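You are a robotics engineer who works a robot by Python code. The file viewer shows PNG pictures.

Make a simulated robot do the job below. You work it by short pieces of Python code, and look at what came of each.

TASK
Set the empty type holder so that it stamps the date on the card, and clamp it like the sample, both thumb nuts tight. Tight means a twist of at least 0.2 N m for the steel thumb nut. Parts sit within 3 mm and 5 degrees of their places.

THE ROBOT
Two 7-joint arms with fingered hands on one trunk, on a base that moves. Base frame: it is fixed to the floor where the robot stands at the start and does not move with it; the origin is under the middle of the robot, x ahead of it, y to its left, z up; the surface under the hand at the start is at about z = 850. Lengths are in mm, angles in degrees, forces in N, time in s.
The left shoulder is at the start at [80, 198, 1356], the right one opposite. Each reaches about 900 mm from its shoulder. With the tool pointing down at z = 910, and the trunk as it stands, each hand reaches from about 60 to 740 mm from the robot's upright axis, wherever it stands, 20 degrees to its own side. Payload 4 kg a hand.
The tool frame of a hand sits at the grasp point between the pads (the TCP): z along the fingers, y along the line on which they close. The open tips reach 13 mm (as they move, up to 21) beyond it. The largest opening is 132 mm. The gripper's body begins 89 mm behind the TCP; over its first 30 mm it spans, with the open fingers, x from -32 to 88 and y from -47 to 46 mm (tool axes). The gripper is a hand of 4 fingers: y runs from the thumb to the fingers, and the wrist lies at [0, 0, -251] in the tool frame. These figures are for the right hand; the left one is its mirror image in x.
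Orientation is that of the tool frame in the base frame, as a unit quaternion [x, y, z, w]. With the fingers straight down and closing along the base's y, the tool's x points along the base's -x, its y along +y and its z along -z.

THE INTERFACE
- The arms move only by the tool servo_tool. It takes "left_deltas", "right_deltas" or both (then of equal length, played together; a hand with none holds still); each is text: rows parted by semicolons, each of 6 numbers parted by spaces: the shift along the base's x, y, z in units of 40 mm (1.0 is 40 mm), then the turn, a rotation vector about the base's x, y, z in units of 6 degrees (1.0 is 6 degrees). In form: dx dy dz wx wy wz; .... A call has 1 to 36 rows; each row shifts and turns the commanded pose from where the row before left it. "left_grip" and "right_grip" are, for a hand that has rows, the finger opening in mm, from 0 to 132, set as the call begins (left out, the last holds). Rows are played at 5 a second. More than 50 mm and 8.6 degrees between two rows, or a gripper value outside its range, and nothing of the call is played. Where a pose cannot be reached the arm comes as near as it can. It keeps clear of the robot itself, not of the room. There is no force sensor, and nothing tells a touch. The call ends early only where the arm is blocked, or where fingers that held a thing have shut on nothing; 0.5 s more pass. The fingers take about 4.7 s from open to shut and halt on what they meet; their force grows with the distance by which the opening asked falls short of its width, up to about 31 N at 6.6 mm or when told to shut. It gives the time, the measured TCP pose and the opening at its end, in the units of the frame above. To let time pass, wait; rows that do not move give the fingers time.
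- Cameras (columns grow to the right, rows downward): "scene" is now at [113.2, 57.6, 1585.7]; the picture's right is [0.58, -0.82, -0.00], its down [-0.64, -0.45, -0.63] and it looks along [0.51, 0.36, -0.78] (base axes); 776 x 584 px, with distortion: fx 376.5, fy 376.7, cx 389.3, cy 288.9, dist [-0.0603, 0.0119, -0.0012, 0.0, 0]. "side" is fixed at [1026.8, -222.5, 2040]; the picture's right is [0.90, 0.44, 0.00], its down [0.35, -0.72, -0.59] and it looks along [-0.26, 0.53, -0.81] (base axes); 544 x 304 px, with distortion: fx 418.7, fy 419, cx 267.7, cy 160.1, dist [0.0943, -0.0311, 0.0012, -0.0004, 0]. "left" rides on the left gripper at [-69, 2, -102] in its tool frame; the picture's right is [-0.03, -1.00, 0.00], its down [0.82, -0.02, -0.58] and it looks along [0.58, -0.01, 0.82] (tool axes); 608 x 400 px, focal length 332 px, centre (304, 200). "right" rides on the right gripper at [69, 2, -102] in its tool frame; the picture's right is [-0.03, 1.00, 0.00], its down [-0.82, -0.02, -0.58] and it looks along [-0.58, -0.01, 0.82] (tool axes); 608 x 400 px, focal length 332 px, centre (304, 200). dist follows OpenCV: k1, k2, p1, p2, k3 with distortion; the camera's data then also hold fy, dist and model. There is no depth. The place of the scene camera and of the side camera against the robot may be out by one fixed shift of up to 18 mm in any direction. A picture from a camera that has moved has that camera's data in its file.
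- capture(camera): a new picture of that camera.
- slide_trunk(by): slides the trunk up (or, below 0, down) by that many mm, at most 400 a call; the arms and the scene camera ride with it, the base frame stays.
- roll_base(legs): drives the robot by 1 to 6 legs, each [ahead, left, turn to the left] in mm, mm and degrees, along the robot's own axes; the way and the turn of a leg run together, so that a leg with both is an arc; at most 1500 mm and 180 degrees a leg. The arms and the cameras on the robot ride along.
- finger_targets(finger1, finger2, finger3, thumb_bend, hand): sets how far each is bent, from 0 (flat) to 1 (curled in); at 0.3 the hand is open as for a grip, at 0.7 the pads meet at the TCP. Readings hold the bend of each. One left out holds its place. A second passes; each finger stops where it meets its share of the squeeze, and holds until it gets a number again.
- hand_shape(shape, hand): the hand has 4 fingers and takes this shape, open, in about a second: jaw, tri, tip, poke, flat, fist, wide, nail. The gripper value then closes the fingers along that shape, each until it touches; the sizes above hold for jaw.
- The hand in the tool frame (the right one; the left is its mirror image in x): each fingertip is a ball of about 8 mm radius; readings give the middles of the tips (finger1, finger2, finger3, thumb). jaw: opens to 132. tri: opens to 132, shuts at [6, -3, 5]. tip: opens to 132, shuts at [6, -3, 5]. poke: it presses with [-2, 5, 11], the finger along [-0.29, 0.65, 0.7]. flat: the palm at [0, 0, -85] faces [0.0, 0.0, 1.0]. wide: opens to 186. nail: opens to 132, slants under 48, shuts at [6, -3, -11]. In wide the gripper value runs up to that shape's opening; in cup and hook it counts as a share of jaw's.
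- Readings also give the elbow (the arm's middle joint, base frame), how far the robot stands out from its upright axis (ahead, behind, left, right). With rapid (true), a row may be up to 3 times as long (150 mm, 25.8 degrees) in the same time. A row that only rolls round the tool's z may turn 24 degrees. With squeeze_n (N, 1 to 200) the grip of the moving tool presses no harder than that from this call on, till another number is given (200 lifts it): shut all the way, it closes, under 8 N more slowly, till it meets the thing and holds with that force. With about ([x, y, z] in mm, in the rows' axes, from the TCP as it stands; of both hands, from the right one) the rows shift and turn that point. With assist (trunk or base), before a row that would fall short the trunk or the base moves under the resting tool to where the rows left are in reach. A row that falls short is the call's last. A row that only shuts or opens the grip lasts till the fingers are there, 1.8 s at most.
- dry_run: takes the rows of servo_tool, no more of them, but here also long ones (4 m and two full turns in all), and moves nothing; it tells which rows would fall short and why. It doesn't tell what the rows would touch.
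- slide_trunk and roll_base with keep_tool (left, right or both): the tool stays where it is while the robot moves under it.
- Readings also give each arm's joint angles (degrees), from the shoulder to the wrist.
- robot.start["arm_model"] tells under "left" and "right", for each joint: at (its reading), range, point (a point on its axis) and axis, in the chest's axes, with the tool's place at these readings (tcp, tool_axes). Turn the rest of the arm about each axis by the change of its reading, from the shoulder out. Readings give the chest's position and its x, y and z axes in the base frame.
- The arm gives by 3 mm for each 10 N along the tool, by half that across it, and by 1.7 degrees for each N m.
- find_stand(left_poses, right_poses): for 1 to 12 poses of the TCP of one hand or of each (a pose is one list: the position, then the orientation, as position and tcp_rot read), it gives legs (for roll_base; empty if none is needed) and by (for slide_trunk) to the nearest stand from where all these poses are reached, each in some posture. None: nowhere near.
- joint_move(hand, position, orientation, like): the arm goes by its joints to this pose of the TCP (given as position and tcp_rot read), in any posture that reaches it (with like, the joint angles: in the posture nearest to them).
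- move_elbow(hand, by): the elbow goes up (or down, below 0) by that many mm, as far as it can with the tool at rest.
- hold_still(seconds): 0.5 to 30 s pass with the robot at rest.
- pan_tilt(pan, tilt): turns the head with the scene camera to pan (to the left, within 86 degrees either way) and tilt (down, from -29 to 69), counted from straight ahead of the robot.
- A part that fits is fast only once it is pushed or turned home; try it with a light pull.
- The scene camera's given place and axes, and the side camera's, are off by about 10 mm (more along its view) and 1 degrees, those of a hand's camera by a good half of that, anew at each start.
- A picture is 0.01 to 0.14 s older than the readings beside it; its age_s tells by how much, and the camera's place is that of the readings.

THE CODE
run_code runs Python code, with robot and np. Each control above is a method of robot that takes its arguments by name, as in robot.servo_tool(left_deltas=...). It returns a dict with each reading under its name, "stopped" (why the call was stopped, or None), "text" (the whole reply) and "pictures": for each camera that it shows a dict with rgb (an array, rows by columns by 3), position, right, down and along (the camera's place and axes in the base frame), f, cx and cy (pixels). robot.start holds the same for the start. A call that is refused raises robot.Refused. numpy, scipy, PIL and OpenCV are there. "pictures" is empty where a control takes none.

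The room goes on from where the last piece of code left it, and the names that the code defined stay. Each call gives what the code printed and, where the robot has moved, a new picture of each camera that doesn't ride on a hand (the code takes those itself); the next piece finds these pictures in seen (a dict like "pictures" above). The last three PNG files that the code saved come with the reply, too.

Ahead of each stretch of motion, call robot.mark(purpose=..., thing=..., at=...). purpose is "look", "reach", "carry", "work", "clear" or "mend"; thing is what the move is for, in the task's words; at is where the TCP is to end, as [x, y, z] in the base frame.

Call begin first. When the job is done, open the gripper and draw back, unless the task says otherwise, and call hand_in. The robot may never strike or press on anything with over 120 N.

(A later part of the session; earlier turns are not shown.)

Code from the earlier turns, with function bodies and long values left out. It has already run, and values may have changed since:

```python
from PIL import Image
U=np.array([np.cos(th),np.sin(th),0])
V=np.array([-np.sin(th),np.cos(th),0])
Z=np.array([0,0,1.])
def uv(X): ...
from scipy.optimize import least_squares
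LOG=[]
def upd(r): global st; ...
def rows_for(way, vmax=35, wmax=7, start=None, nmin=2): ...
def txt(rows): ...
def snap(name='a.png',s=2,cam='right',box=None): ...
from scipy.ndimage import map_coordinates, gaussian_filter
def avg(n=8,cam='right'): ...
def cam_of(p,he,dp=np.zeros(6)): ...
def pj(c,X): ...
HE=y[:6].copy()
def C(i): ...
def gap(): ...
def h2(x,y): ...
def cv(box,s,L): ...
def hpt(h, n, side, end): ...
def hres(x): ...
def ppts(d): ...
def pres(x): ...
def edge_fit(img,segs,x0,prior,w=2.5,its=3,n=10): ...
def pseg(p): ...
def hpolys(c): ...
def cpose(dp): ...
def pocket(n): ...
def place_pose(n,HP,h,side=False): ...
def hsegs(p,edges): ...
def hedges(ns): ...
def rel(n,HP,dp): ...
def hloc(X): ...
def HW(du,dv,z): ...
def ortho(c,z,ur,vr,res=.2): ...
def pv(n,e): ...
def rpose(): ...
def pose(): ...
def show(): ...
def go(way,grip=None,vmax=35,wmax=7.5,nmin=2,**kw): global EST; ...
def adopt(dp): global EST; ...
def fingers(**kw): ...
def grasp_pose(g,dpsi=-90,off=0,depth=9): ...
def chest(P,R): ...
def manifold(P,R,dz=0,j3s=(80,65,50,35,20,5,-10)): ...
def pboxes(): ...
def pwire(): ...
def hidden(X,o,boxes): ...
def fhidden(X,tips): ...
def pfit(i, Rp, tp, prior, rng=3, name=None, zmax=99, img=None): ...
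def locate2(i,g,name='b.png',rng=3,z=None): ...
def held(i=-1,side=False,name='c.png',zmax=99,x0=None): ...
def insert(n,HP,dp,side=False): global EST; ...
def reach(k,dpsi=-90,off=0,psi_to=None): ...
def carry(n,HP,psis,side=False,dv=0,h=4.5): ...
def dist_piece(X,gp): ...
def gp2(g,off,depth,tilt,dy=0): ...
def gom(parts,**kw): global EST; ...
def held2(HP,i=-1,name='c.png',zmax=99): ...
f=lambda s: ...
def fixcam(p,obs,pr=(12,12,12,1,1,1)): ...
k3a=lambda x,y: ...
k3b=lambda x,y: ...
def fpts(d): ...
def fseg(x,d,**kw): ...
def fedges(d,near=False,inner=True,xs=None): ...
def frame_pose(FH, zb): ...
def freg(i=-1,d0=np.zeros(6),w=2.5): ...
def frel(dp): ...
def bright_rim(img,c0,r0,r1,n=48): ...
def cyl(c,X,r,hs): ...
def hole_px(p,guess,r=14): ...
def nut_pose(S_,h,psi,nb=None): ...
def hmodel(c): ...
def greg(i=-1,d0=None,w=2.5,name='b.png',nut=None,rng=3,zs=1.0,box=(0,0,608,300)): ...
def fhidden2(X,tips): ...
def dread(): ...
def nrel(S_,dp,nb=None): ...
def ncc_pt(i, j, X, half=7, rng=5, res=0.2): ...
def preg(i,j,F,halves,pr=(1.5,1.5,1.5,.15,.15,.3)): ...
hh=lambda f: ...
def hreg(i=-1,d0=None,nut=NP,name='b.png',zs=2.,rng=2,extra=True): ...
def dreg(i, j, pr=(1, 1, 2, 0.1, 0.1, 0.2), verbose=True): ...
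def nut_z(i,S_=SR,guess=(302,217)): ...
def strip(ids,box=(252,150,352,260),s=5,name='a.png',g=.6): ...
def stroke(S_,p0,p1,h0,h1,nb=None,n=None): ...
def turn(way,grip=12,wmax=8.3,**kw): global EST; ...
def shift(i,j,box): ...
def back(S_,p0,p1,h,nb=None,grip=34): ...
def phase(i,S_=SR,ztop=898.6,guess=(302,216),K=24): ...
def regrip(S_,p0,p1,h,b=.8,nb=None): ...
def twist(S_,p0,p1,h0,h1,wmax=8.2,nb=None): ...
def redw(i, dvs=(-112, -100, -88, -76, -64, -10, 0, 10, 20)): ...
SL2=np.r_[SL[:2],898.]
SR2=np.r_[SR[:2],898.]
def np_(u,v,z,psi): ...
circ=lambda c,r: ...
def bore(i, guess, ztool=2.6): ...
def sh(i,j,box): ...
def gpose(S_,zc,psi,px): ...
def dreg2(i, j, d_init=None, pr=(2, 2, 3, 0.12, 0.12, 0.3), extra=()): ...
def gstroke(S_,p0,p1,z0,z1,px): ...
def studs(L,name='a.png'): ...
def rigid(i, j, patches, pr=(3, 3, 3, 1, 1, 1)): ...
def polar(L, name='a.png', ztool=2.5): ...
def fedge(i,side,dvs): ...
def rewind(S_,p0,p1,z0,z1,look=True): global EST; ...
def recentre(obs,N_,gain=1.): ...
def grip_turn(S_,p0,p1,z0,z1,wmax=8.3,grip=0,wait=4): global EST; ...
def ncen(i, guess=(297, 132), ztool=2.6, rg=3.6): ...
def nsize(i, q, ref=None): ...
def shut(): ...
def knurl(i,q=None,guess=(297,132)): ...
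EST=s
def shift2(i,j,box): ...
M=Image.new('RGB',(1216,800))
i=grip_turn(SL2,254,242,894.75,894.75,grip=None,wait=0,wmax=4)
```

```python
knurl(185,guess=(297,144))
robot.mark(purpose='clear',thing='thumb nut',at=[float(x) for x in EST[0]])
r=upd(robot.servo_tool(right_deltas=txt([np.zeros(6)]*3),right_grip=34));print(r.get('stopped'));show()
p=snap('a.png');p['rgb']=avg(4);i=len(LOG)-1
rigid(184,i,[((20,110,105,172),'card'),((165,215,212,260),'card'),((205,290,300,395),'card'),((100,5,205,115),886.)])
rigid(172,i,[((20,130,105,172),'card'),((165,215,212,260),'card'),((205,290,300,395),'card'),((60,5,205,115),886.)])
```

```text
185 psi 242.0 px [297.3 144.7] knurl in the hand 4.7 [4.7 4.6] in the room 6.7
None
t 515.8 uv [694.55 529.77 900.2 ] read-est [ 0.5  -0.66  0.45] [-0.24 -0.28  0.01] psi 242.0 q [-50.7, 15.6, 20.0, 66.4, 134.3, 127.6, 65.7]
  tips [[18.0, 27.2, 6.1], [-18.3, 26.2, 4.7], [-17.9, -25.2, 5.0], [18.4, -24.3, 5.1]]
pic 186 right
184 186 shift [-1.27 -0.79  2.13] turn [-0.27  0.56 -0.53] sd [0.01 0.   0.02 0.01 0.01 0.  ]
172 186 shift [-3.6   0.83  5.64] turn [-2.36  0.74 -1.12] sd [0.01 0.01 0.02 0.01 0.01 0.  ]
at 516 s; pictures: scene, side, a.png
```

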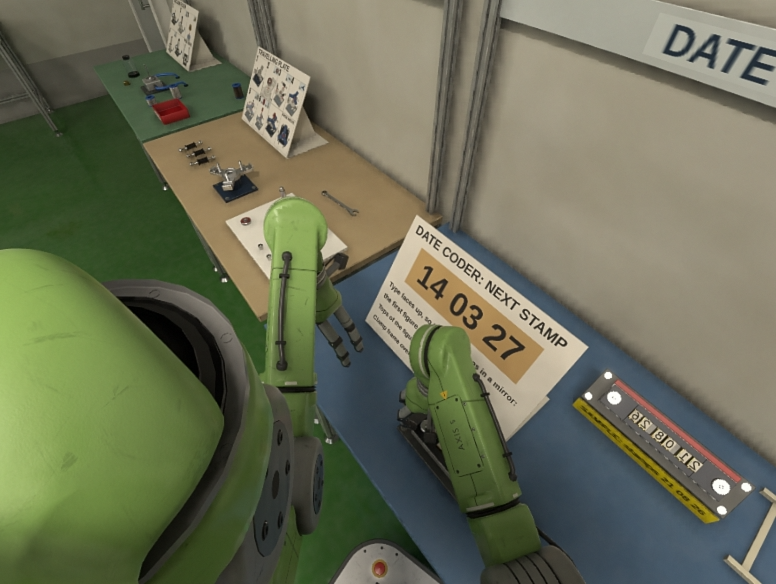

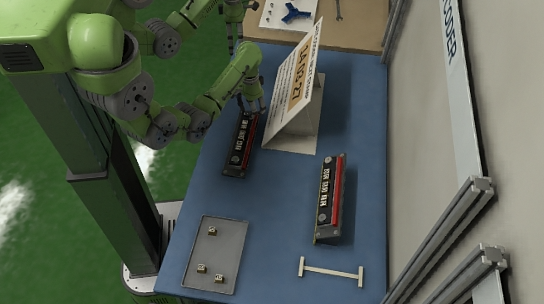

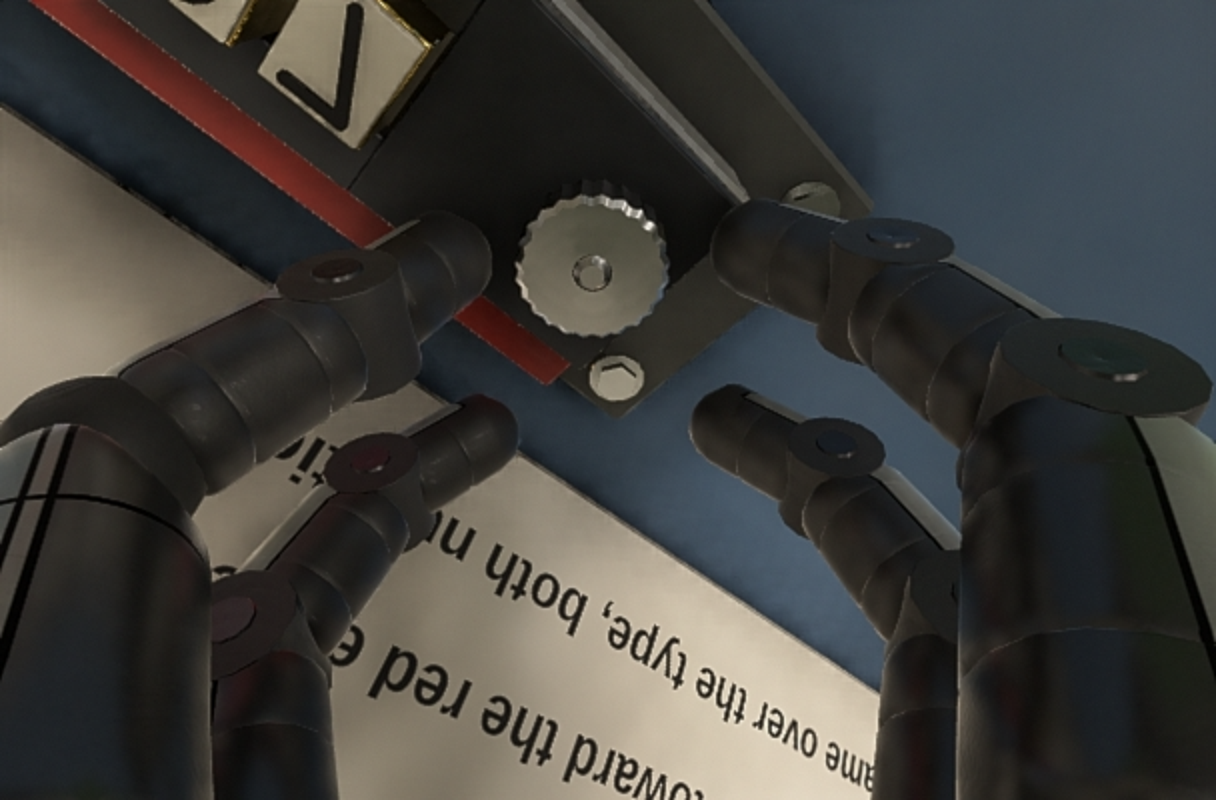

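```python
knurl(186,guess=(296,136))
adopt(np.r_[-1.0*U-1.0*V,0,0,0])
way=[gpose(SL2,907,242,18.)]
for f in np.linspace(0,1,9)[1:]:
    s_=f*f*(3-2*f)
    way.append(gpose(SL2+(SR2-SL2)*s_,[0,917,921,922,922,922,921,916,905][int(round(f*8))],242+(220-242)*s_,18.))
for w_ in way: print(uv(w_[0]))
robot.mark(purpose='reach',thing='thumb nut',at=[float(x) for x in gpose(SR2,894.8,220,18.)[0]])
go(way,vmax=42,nmin=1)
p=snap('a.png');p['rgb']=avg(4);i=len(LOG)-1
c=cam_of(LOG[i],HE,np.zeros(6));print(pj(c,np.r_[SR2[:2],896.8]))
```

```text
186 psi 242.0 px [295.7 136.6] knurl in the hand 4.8 [4.9 4.6] in the room 6.8
[694.05 530.43 912.  ]
[694.32 521.22 922.  ]
[695.   496.92 926.  ]
[695.91 462.53 927.  ]
[696.9  423.05 927.  ]
[697.81 383.52 927.  ]
[698.55 349.01 926.  ]
[699.03 324.57 921.  ]
[699.21 315.3  910.  ]
t 517.8 uv [701.35 315.69 912.  ] read-est [2.15 0.39 2.  ] [-0.07 -0.15  0.13] psi 220.1 q [-33.3, -21.5, 31.7, 102.3, 120.2, 147.4, 55.9]
  tips [[18.1, 24.1, 5.2], [-18.3, 26.2, 4.7], [-17.9, -25.2, 5.0], [18.4, -24.3, 5.1]]
pic 187 right
[[297.23 119.62]]
at 518 s; pictures: scene, side, a.png
```

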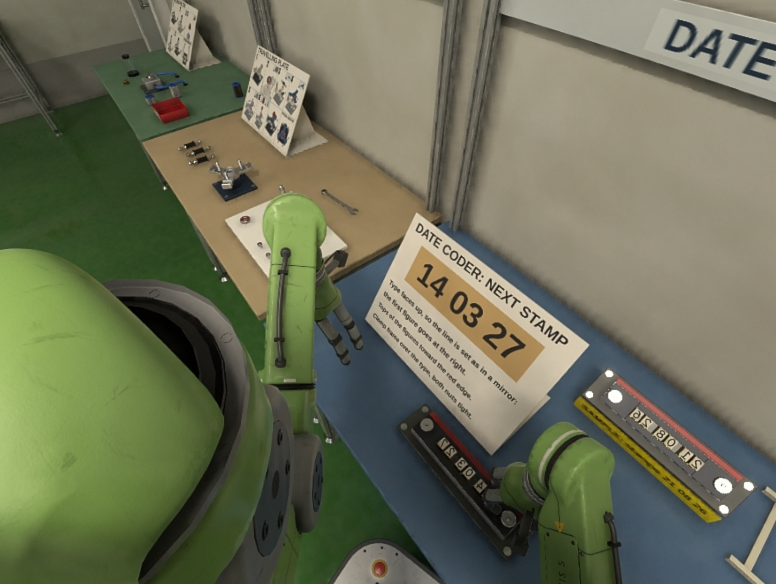

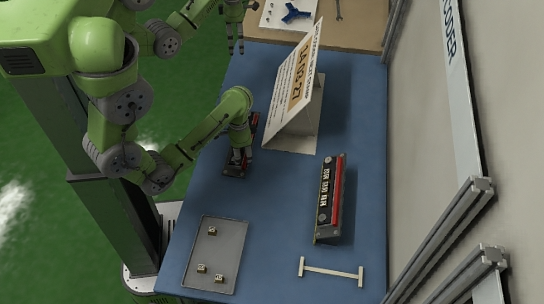

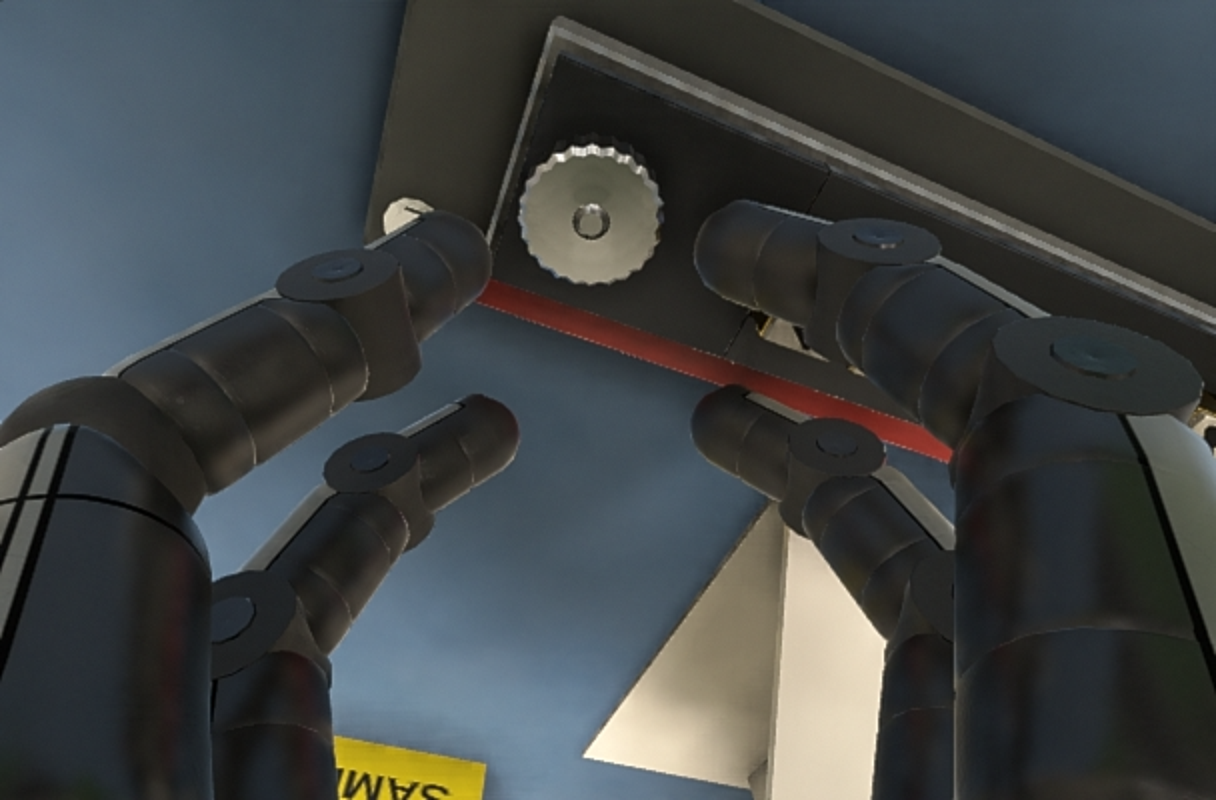

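```python
q=ncen(187,(295,111),ztool=15.);print(q)
def width(i,q):
    g=gaussian_filter(np.sqrt(LOG[i]['rgb'].astype(float).clip(0).mean(2)),.5);out=[]
    for dy in np.arange(-8,8.1,1):
        xs=np.arange(-45,45,.05);v=map_coordinates(g,[np.full_like(xs,q[1]+dy),q[0]+xs],order=1);d=np.gradient(v)
        L=(xs<-30);R_=(xs>30);out.append(xs[R_][(-d[R_]).argmax()]-xs[L][d[L].argmax()])
    return np.round(np.mean(out),2)
for k,qq in ((187,q),(186,(295.7,136.6)),(177,(296.8,128.1))): print(k,width(k,qq))
for dz in (1,1.5,2,2.5):
    f=lambda d:pj(cam_of(LOG[187],HE,np.r_[d[0]*U+d[1]*V+dz*Z,0,0,0]),np.r_[SR2[:2],896.8])[0]-q
    s=least_squares(f,[0,0]);c=cam_of(LOG[187],HE,np.r_[s.x[0]*U+s.x[1]*V+dz*Z,0,0,0]);print(dz,s.x,'depth',(np.r_[SR2[:2],896.8]-c['position'])@c['along'])
for k,d_ in ((186,np.r_[-U-V,0,0,0]),(177,np.zeros(6))):
    c=cam_of(LOG[k],HE,d_);print(k,'depth',(np.r_[SL2[:2],896.7]-c['position'])@c['along'],pj(c,np.r_[SL2[:2],896.7]))
```

```text
[294.98 110.73]
187 68.54
186 74.92
177 73.36
1 [2.38 1.77] depth 116.41662723845653
1.5 [2.2  1.71] depth 116.93317492463396
2 [2.02 1.65] depth 117.44972261080979
2.5 [1.84 1.59] depth 117.96627029698553
186 depth 109.85734468902939 [[296.96 135.62]]
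177 depth 109.47906496565788 [[296.83 130.94]]
at 518 s; pictures: none, as the robot has not moved
```

```python
adopt(np.r_[2.0*U+1.4*V+2.2*Z,0,0,0])
go([gpose(SR2,900,220,18.),gpose(SR2,896.3,220,18.),gpose(SR2,894.7,220,18.)],nmin=1,vmax=8)
p=snap('a.png');p['rgb']=avg(4);i=len(LOG)-1;q=ncen(i);knurl(i,q);print(width(i,q))
```

```text
t 518.8 uv [698.56 314.31 899.3 ] read-est [-0.65 -0.99 -0.4 ] [ 0.25 -0.03  0.13] psi 220.1 q [-33.3, -20.9, 28.4, 103.2, 123.5, 143.4, 59.2]
  tips [[18.1, 24.1, 5.2], [-17.3, 24.2, 5.5], [-17.9, -25.2, 5.0], [18.4, -24.3, 5.1]]
pic 188 right
188 psi 220.0 px [296.5 134.6] knurl in the hand 11.2 [11.2 11.3] in the room 6.2
71.65
at 519 s; pictures: scene, side, a.png
```

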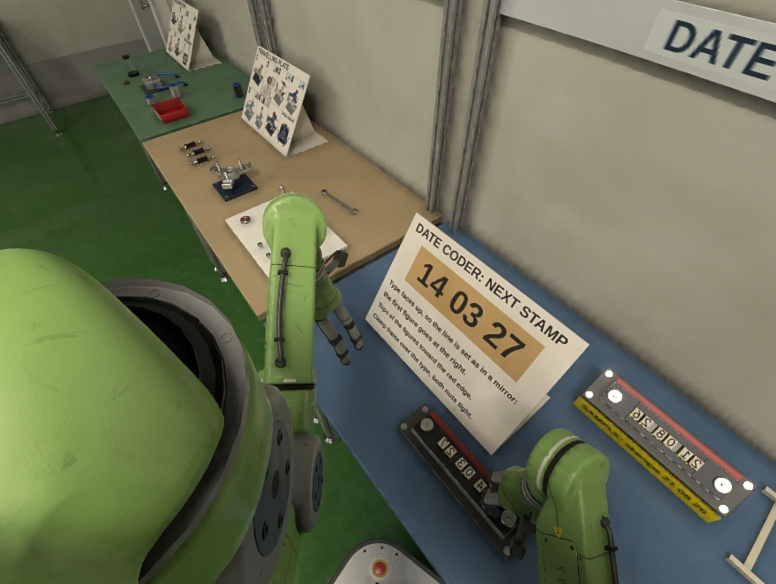

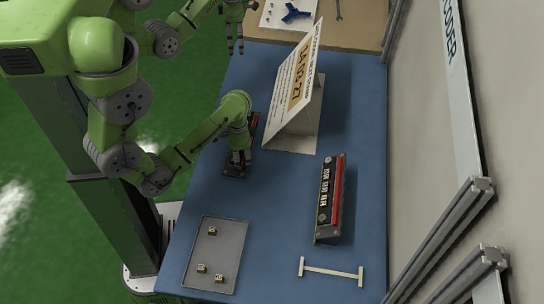

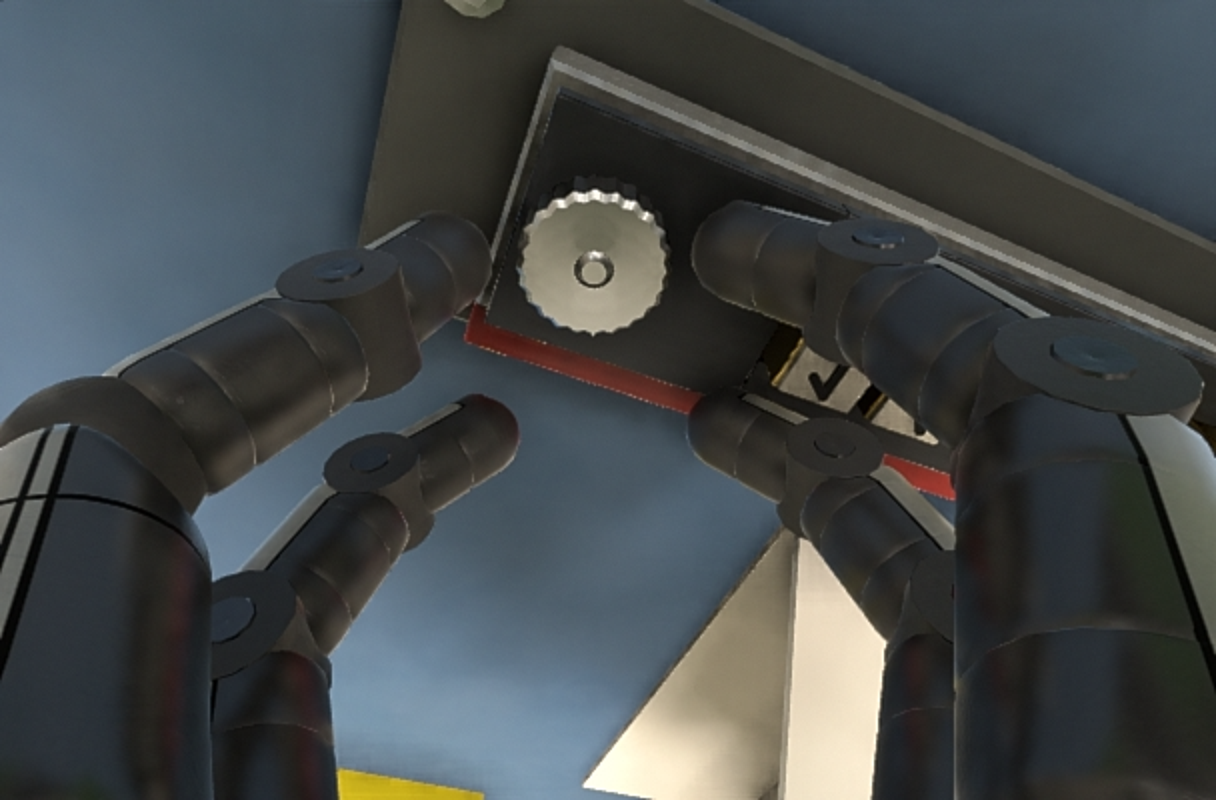

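```python
for k,qq in ((188,q),(186,(295.7,136.6)),(177,(296.8,128.1))): nsize(k,np.array(qq))
adopt(np.r_[EST[1]@np.array([1.0,0,0]),0,0,0])
s=gpose(SR2,894.7,220,18.)
robot.mark(purpose='work',thing='thumb nut',at=[float(x) for x in s[0]])
rows=rows_for([s],5,2,nmin=1)+[np.zeros(6)]*2
r=upd(robot.servo_tool(right_deltas=txt(rows),right_grip=0));assert not r.get('stopped');EST=s;show()
p=snap('a.png');p['rgb']=avg(4);i0=len(LOG)-1;knurl(i0)
```

```text
188 [296.5 134.6] [13.02 11.85 11.81 12.47] mean 12.285
186 [295.7 136.6] [13.08 11.84 12.52 12.49] mean 12.483
177 [296.8 128.1] [12.91 12.   12.53 11.78] mean 12.305
t 521.3 uv [698.47 312.56 898.2 ] read-est [-0.73 -2.74 -1.5 ] [-0.11 -0.04 -0.01] psi 220.0 q [-33.2, -20.8, 28.3, 103.1, 123.5, 143.4, 59.3]
  tips [[18.3, 16.7, 3.2], [-17.9, 5.7, 4.0], [-18.3, -3.4, 4.1], [18.3, -16.2, 3.7]]
pic 189 right
189 psi 220.0 px [298.3 138.4] knurl in the hand 11.4 [11.4 11.4] in the room 6.4
at 521 s; pictures: scene, side, a.png
```

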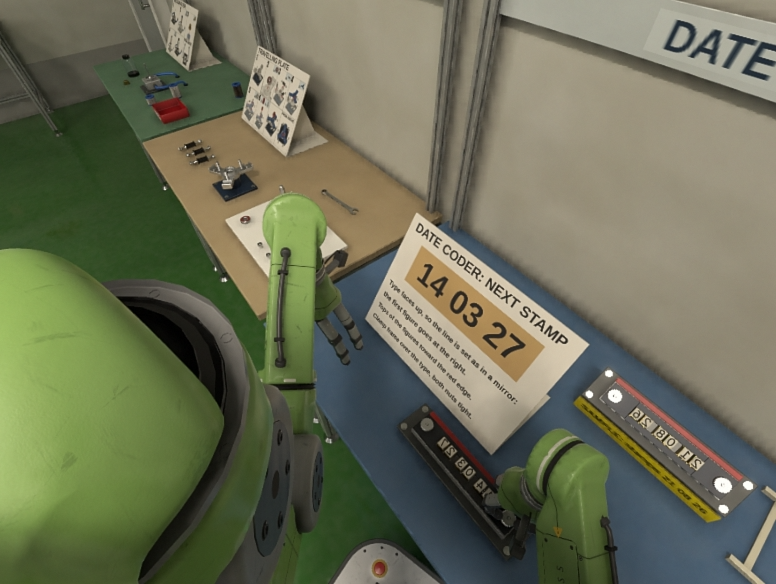

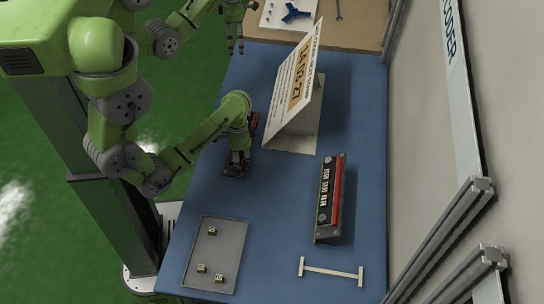

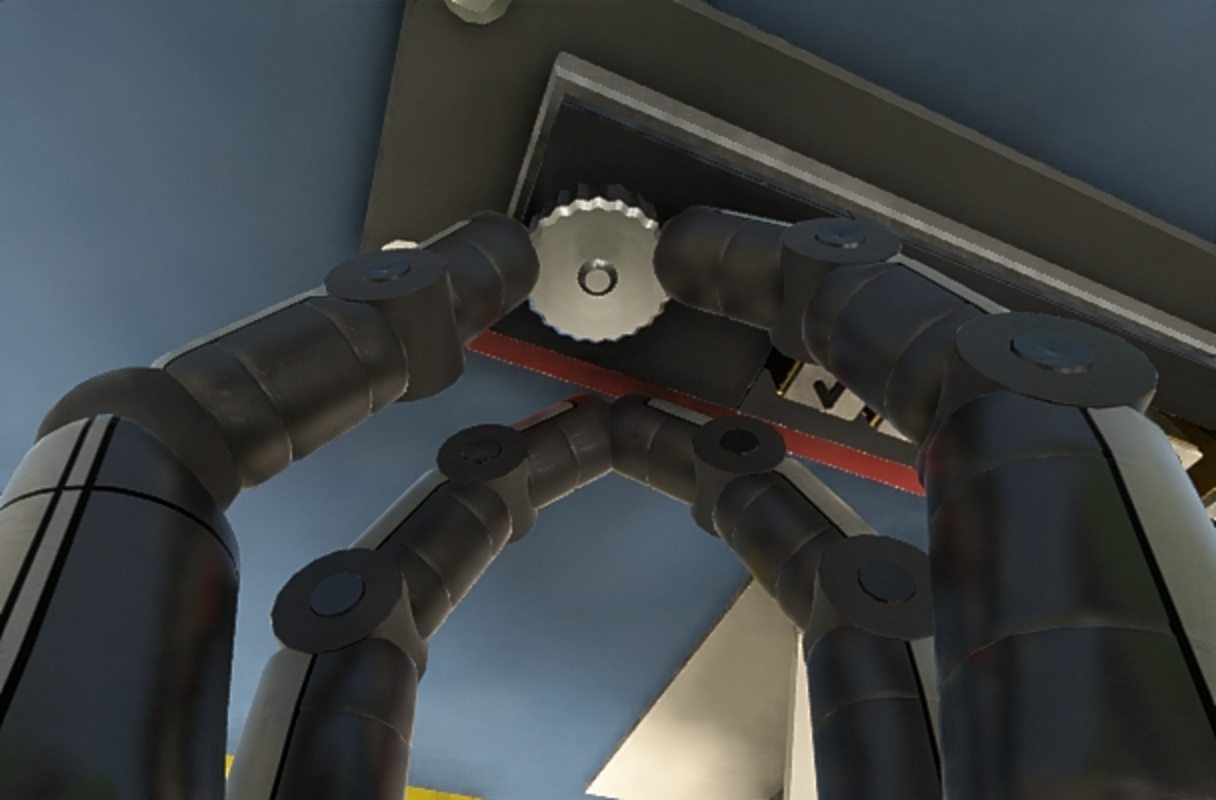

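```python
adopt(np.r_[EST[1]@np.array([.7,0,0]),0,0,0])
i=grip_turn(SR2,220,197.5,894.7,894.7,grip=None,wait=0,wmax=6);knurl(i,guess=(297,134))
strip([188,189,i],(217,85,377,185),3,'a.png')
```

```text
t 522.7 uv [696.66 307.36 897.7 ] read-est [-4.08 -1.08 -2.  ] [0.08 0.24 0.56] psi 198.1 q [-32.3, -19.7, 24.8, 106.0, 122.8, 144.5, 79.5]
  tips [[18.3, 16.7, 3.2], [-17.9, 5.7, 4.0], [-18.3, -3.4, 4.1], [18.4, -16.9, 4.7]]
pic 190 right
190 psi 197.5 px [298.  143.8] knurl in the hand 8.3 [8.3 8.3] in the room 10.8
at 523 s; pictures: scene, side, b.png, a.png
```

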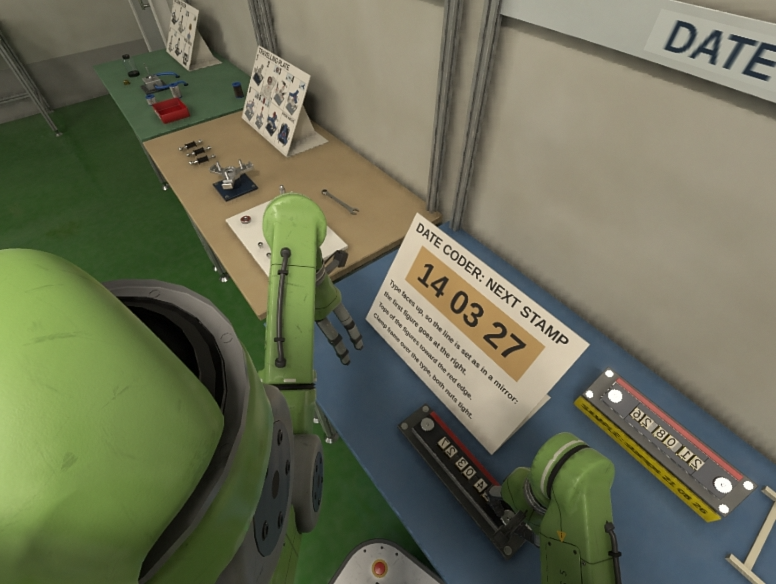

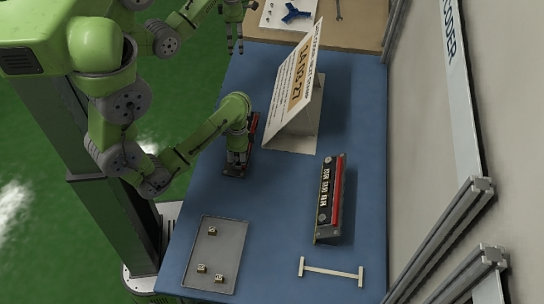

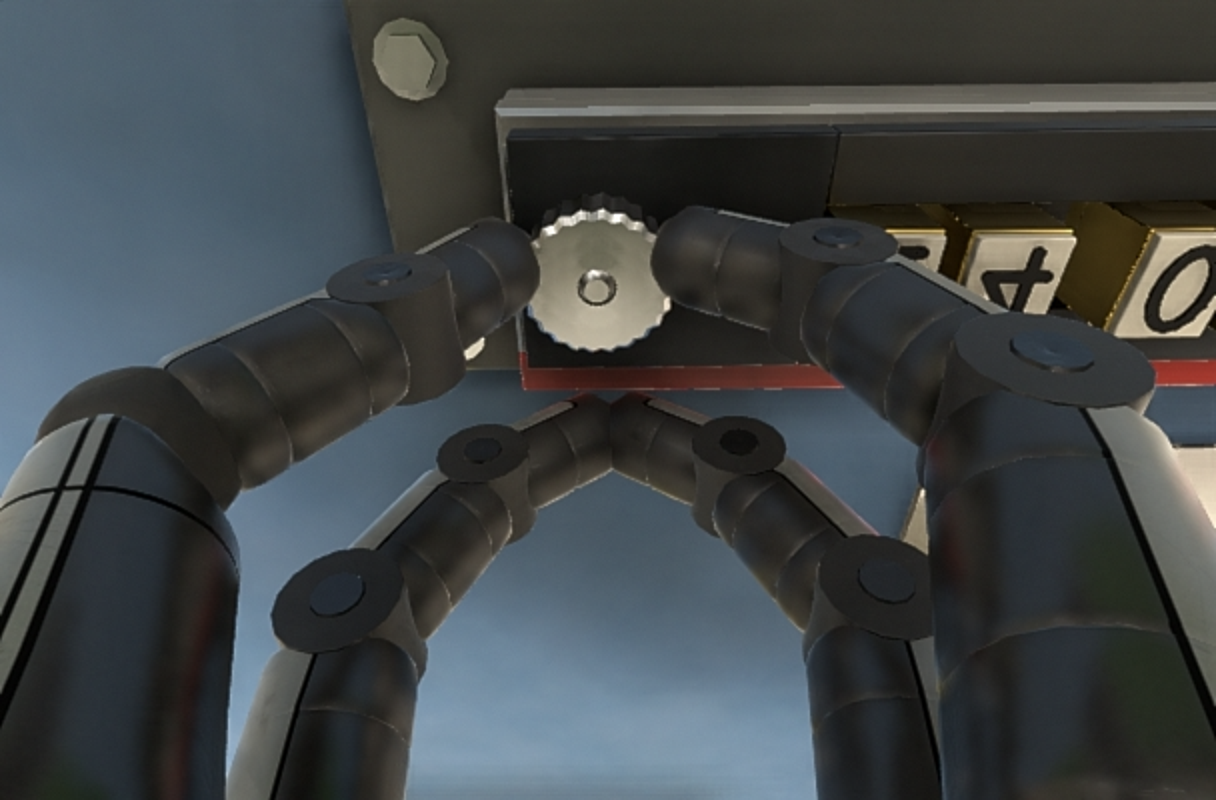

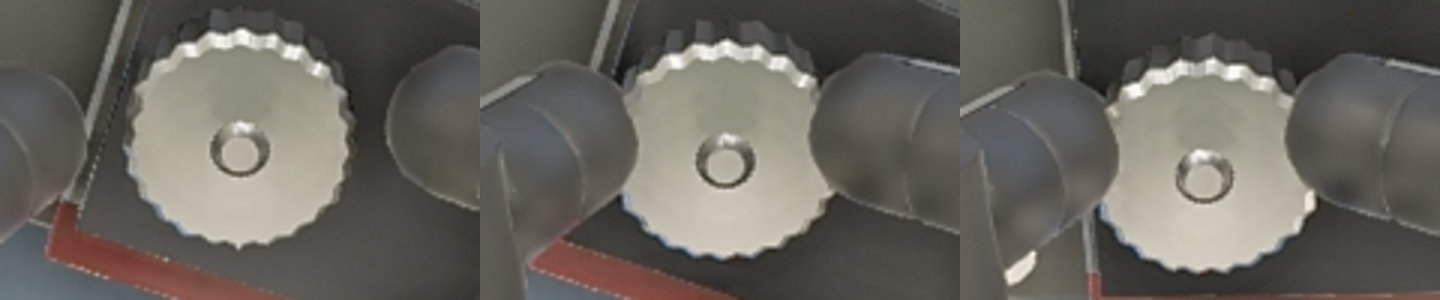

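```python
adopt(np.r_[EST[1]@np.array([2.0,0,0]),0,0,0])
i=grip_turn(SR2,197.5,185.5,894.7,894.7,grip=None,wait=0,wmax=4);knurl(i,guess=(297,138))
strip([189,190,i],(217,85,377,185),3,'a.png')
```

```text
t 523.9 uv [698.14 305.27 898.9 ] read-est [-2.3   0.58 -0.8 ] [-0.35  0.21  0.81] psi 186.3 q [-31.8, -19.1, 23.3, 107.1, 121.9, 145.6, 90.0]
  tips [[18.3, 16.7, 3.2], [-17.9, 5.7, 4.0], [-18.3, -3.4, 4.1], [17.8, -15.6, 4.5]]
pic 191 right
191 psi 185.5 px [298.  142.2] knurl in the hand 8.0 [8. 8.] in the room 13.5
at 524 s; pictures: scene, side, b.png, a.png
```

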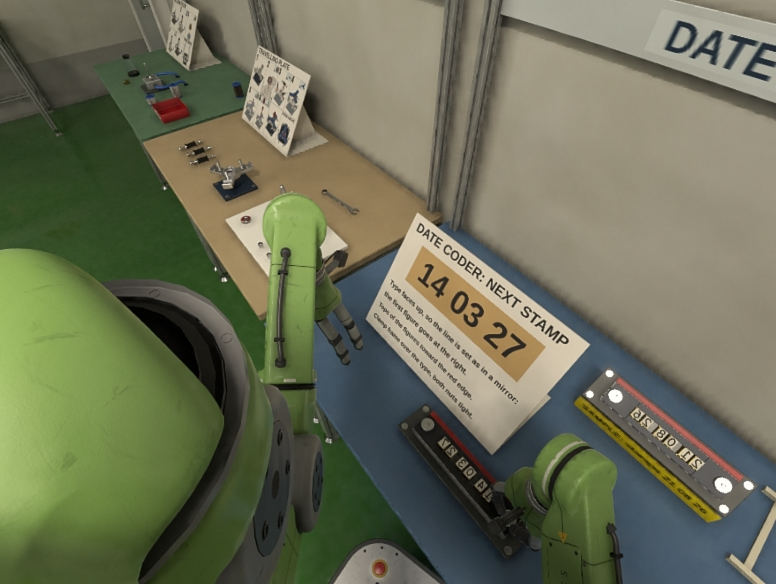

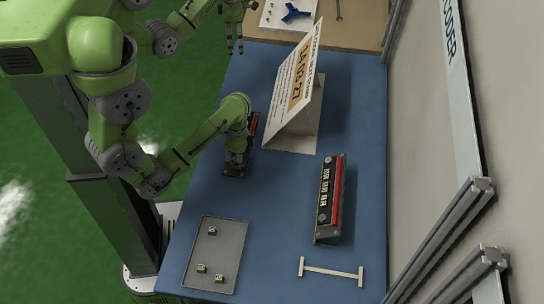

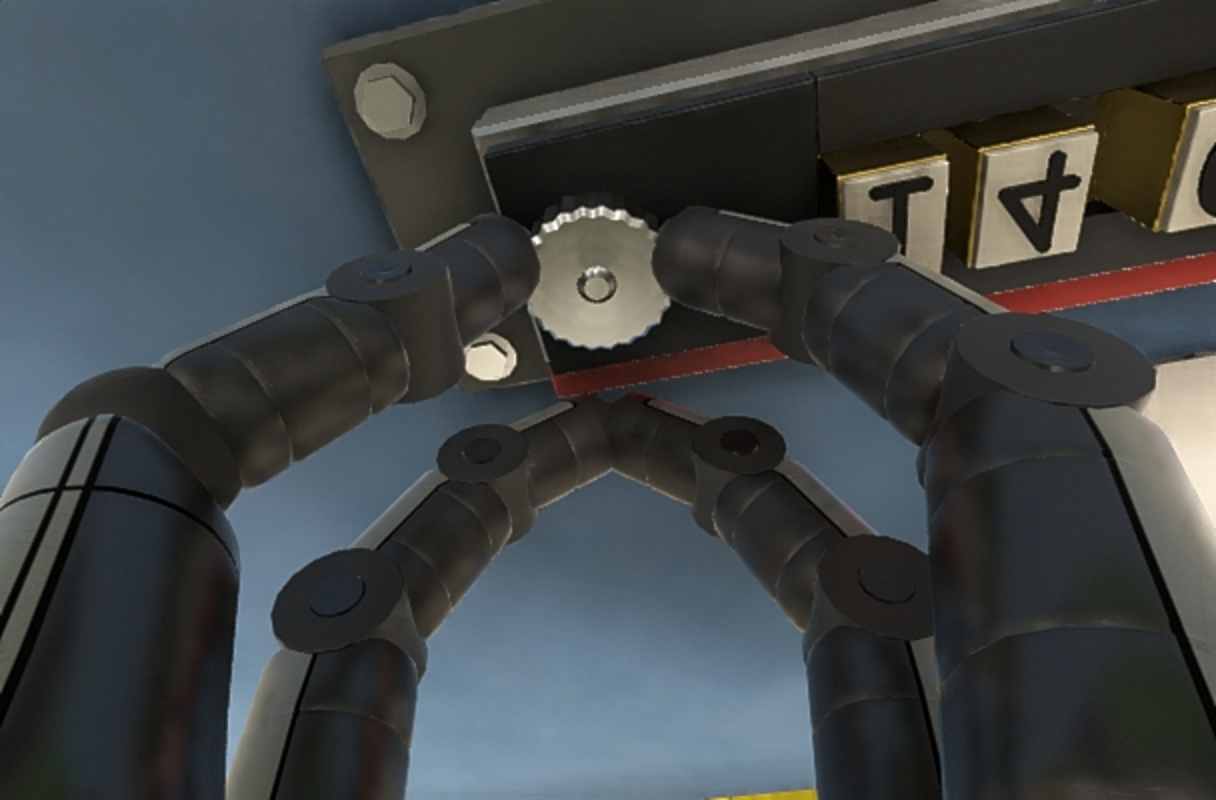

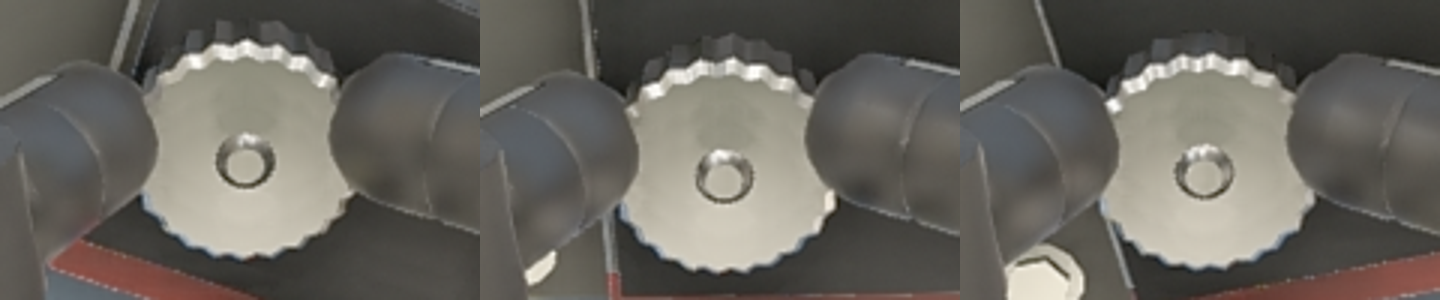

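```python
i=grip_turn(SR2,185.5,163,894.7,894.65,grip=None,wait=0,wmax=6);knurl(i,guess=(297,141))
strip([190,191,i],(217,85,377,185),3,'a.png')
```

```text
t 525.5 uv [697.88 298.26 899.  ] read-est [ 0.06  0.09 -0.65] [-0.34  0.05  0.67] psi 163.7 q [-31.3, -18.2, 20.1, 110.0, 120.5, 147.1, 110.7]
  tips [[18.3, 16.7, 3.2], [-17.9, 5.7, 4.0], [-18.3, -3.4, 4.1], [18.0, -17.5, 3.8]]
pic 192 right
192 psi 163.0 px [297.3 133.2] knurl in the hand 6.3 [6.1 6.4] in the room 4.3
at 525 s; pictures: scene, side, b.png, a.png
```

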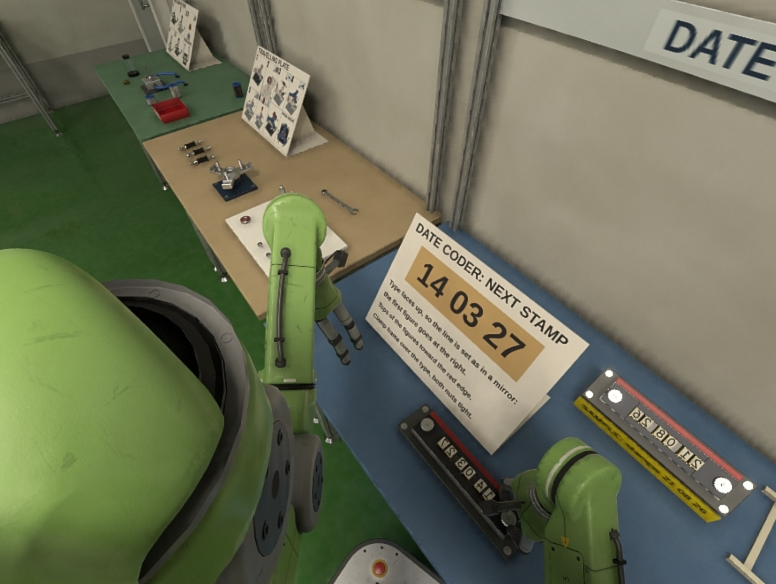

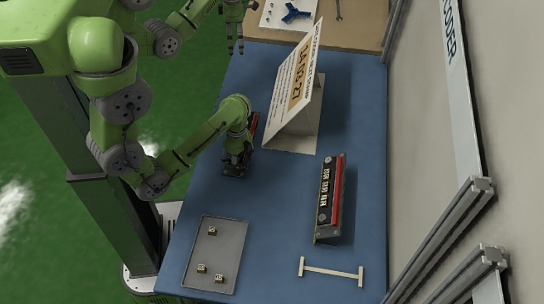

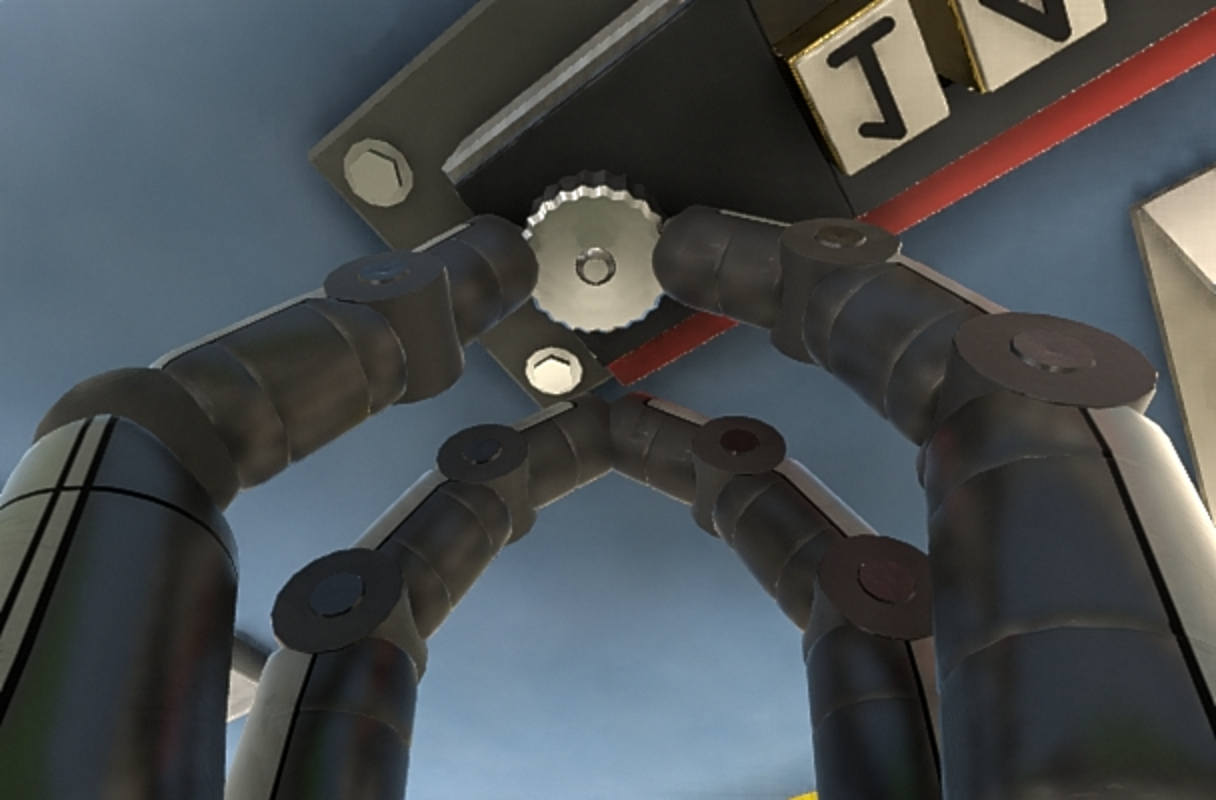

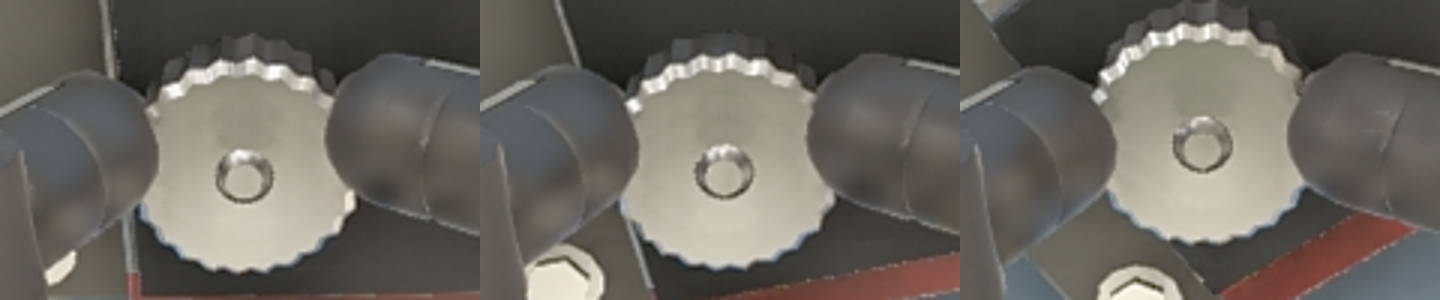

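```python
i=grip_turn(SR2,163,151,894.65,894.65,grip=None,wait=0,wmax=4);knurl(i,guess=(297,131))
strip([191,192,i],(217,85,377,185),3,'a.png')
```

```text
t 527.0 uv [696.01 295.37 898.9 ] read-est [ 0.55  0.12 -0.75] [-0.08  0.14  0.87] psi 151.9 q [-30.8, -17.8, 18.2, 111.9, 120.5, 147.3, 121.9]
  tips [[18.3, 16.7, 3.2], [-17.9, 5.7, 4.0], [-18.3, -3.4, 4.1], [18.0, -17.5, 3.8]]
pic 193 right
193 psi 151.0 px [296.6 131.4] knurl in the hand 9.3 [8.9 9.6] in the room 10.3
at 527 s; pictures: scene, side, b.png, a.png
```

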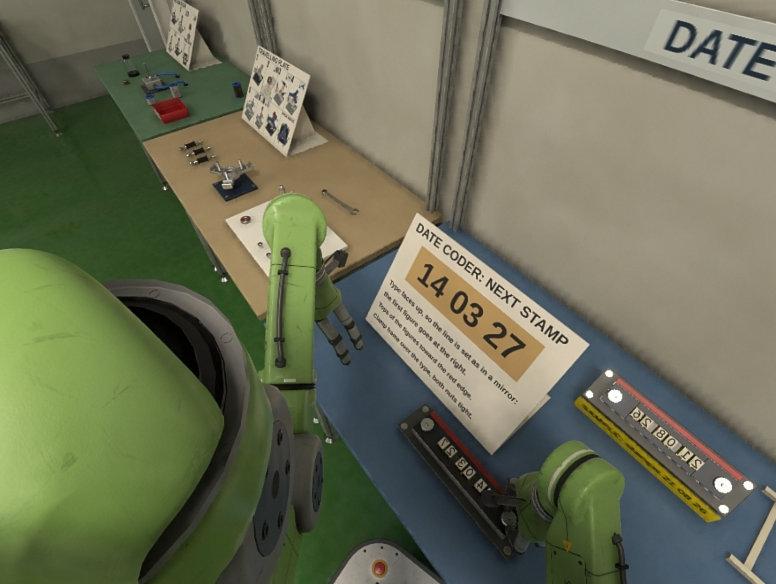

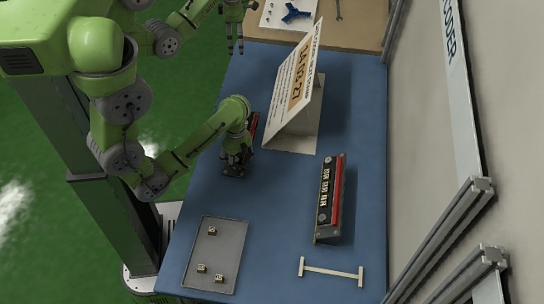

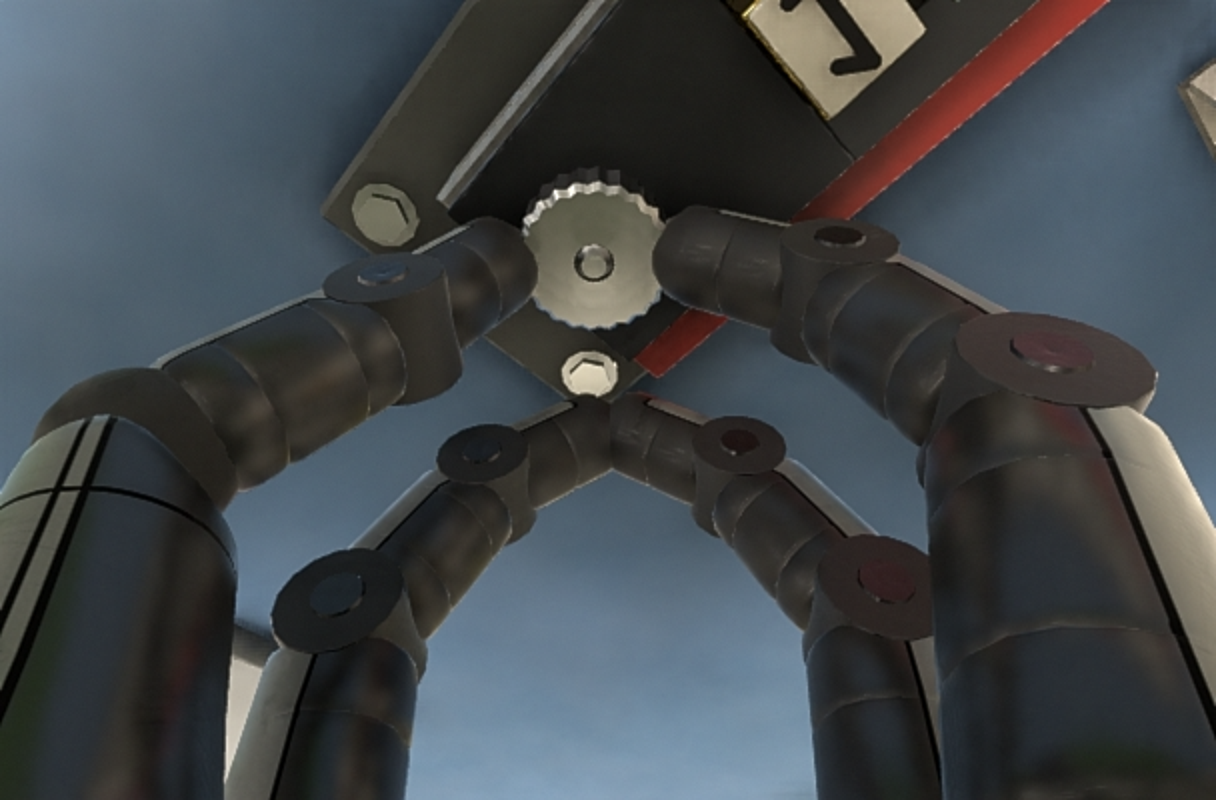

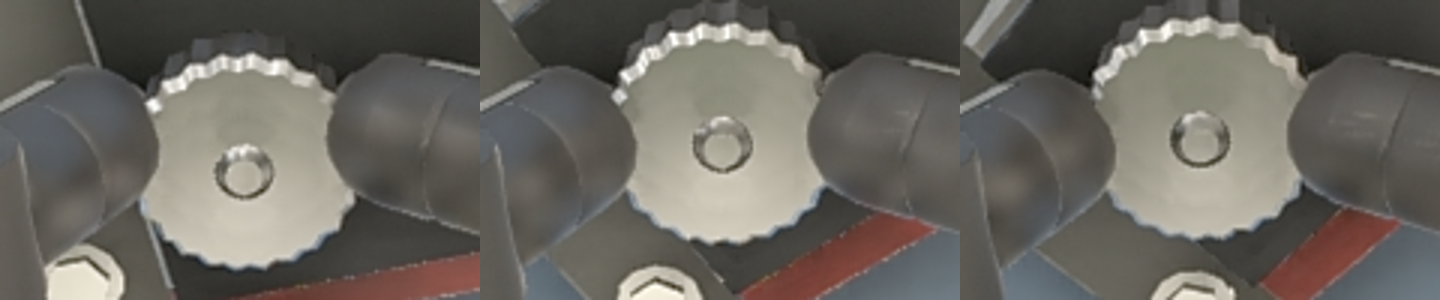

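```python
i=grip_turn(SR2,151,139,894.65,894.6,grip=None,wait=0,wmax=4);knurl(i,guess=(297,133))
strip([192,193,i],(217,85,377,185),3,'a.png')
```

```text
t 528.3 uv [694.5  292.68 898.3 ] read-est [ 1.98 -0.21 -1.3 ] [-0.21  0.08  1.01] psi 140.0 q [-31.0, -17.5, 16.5, 113.4, 119.8, 148.2, 133.2]
  tips [[18.3, 16.7, 3.2], [-17.9, 5.7, 4.0], [-18.3, -3.4, 4.1], [18.0, -17.5, 3.8]]
pic 194 right
194 psi 139.0 px [296.5 132. ] knurl in the hand 10.6 [10.5 10.6] in the room 14.6
at 528 s; pictures: scene, side, b.png, a.png
```

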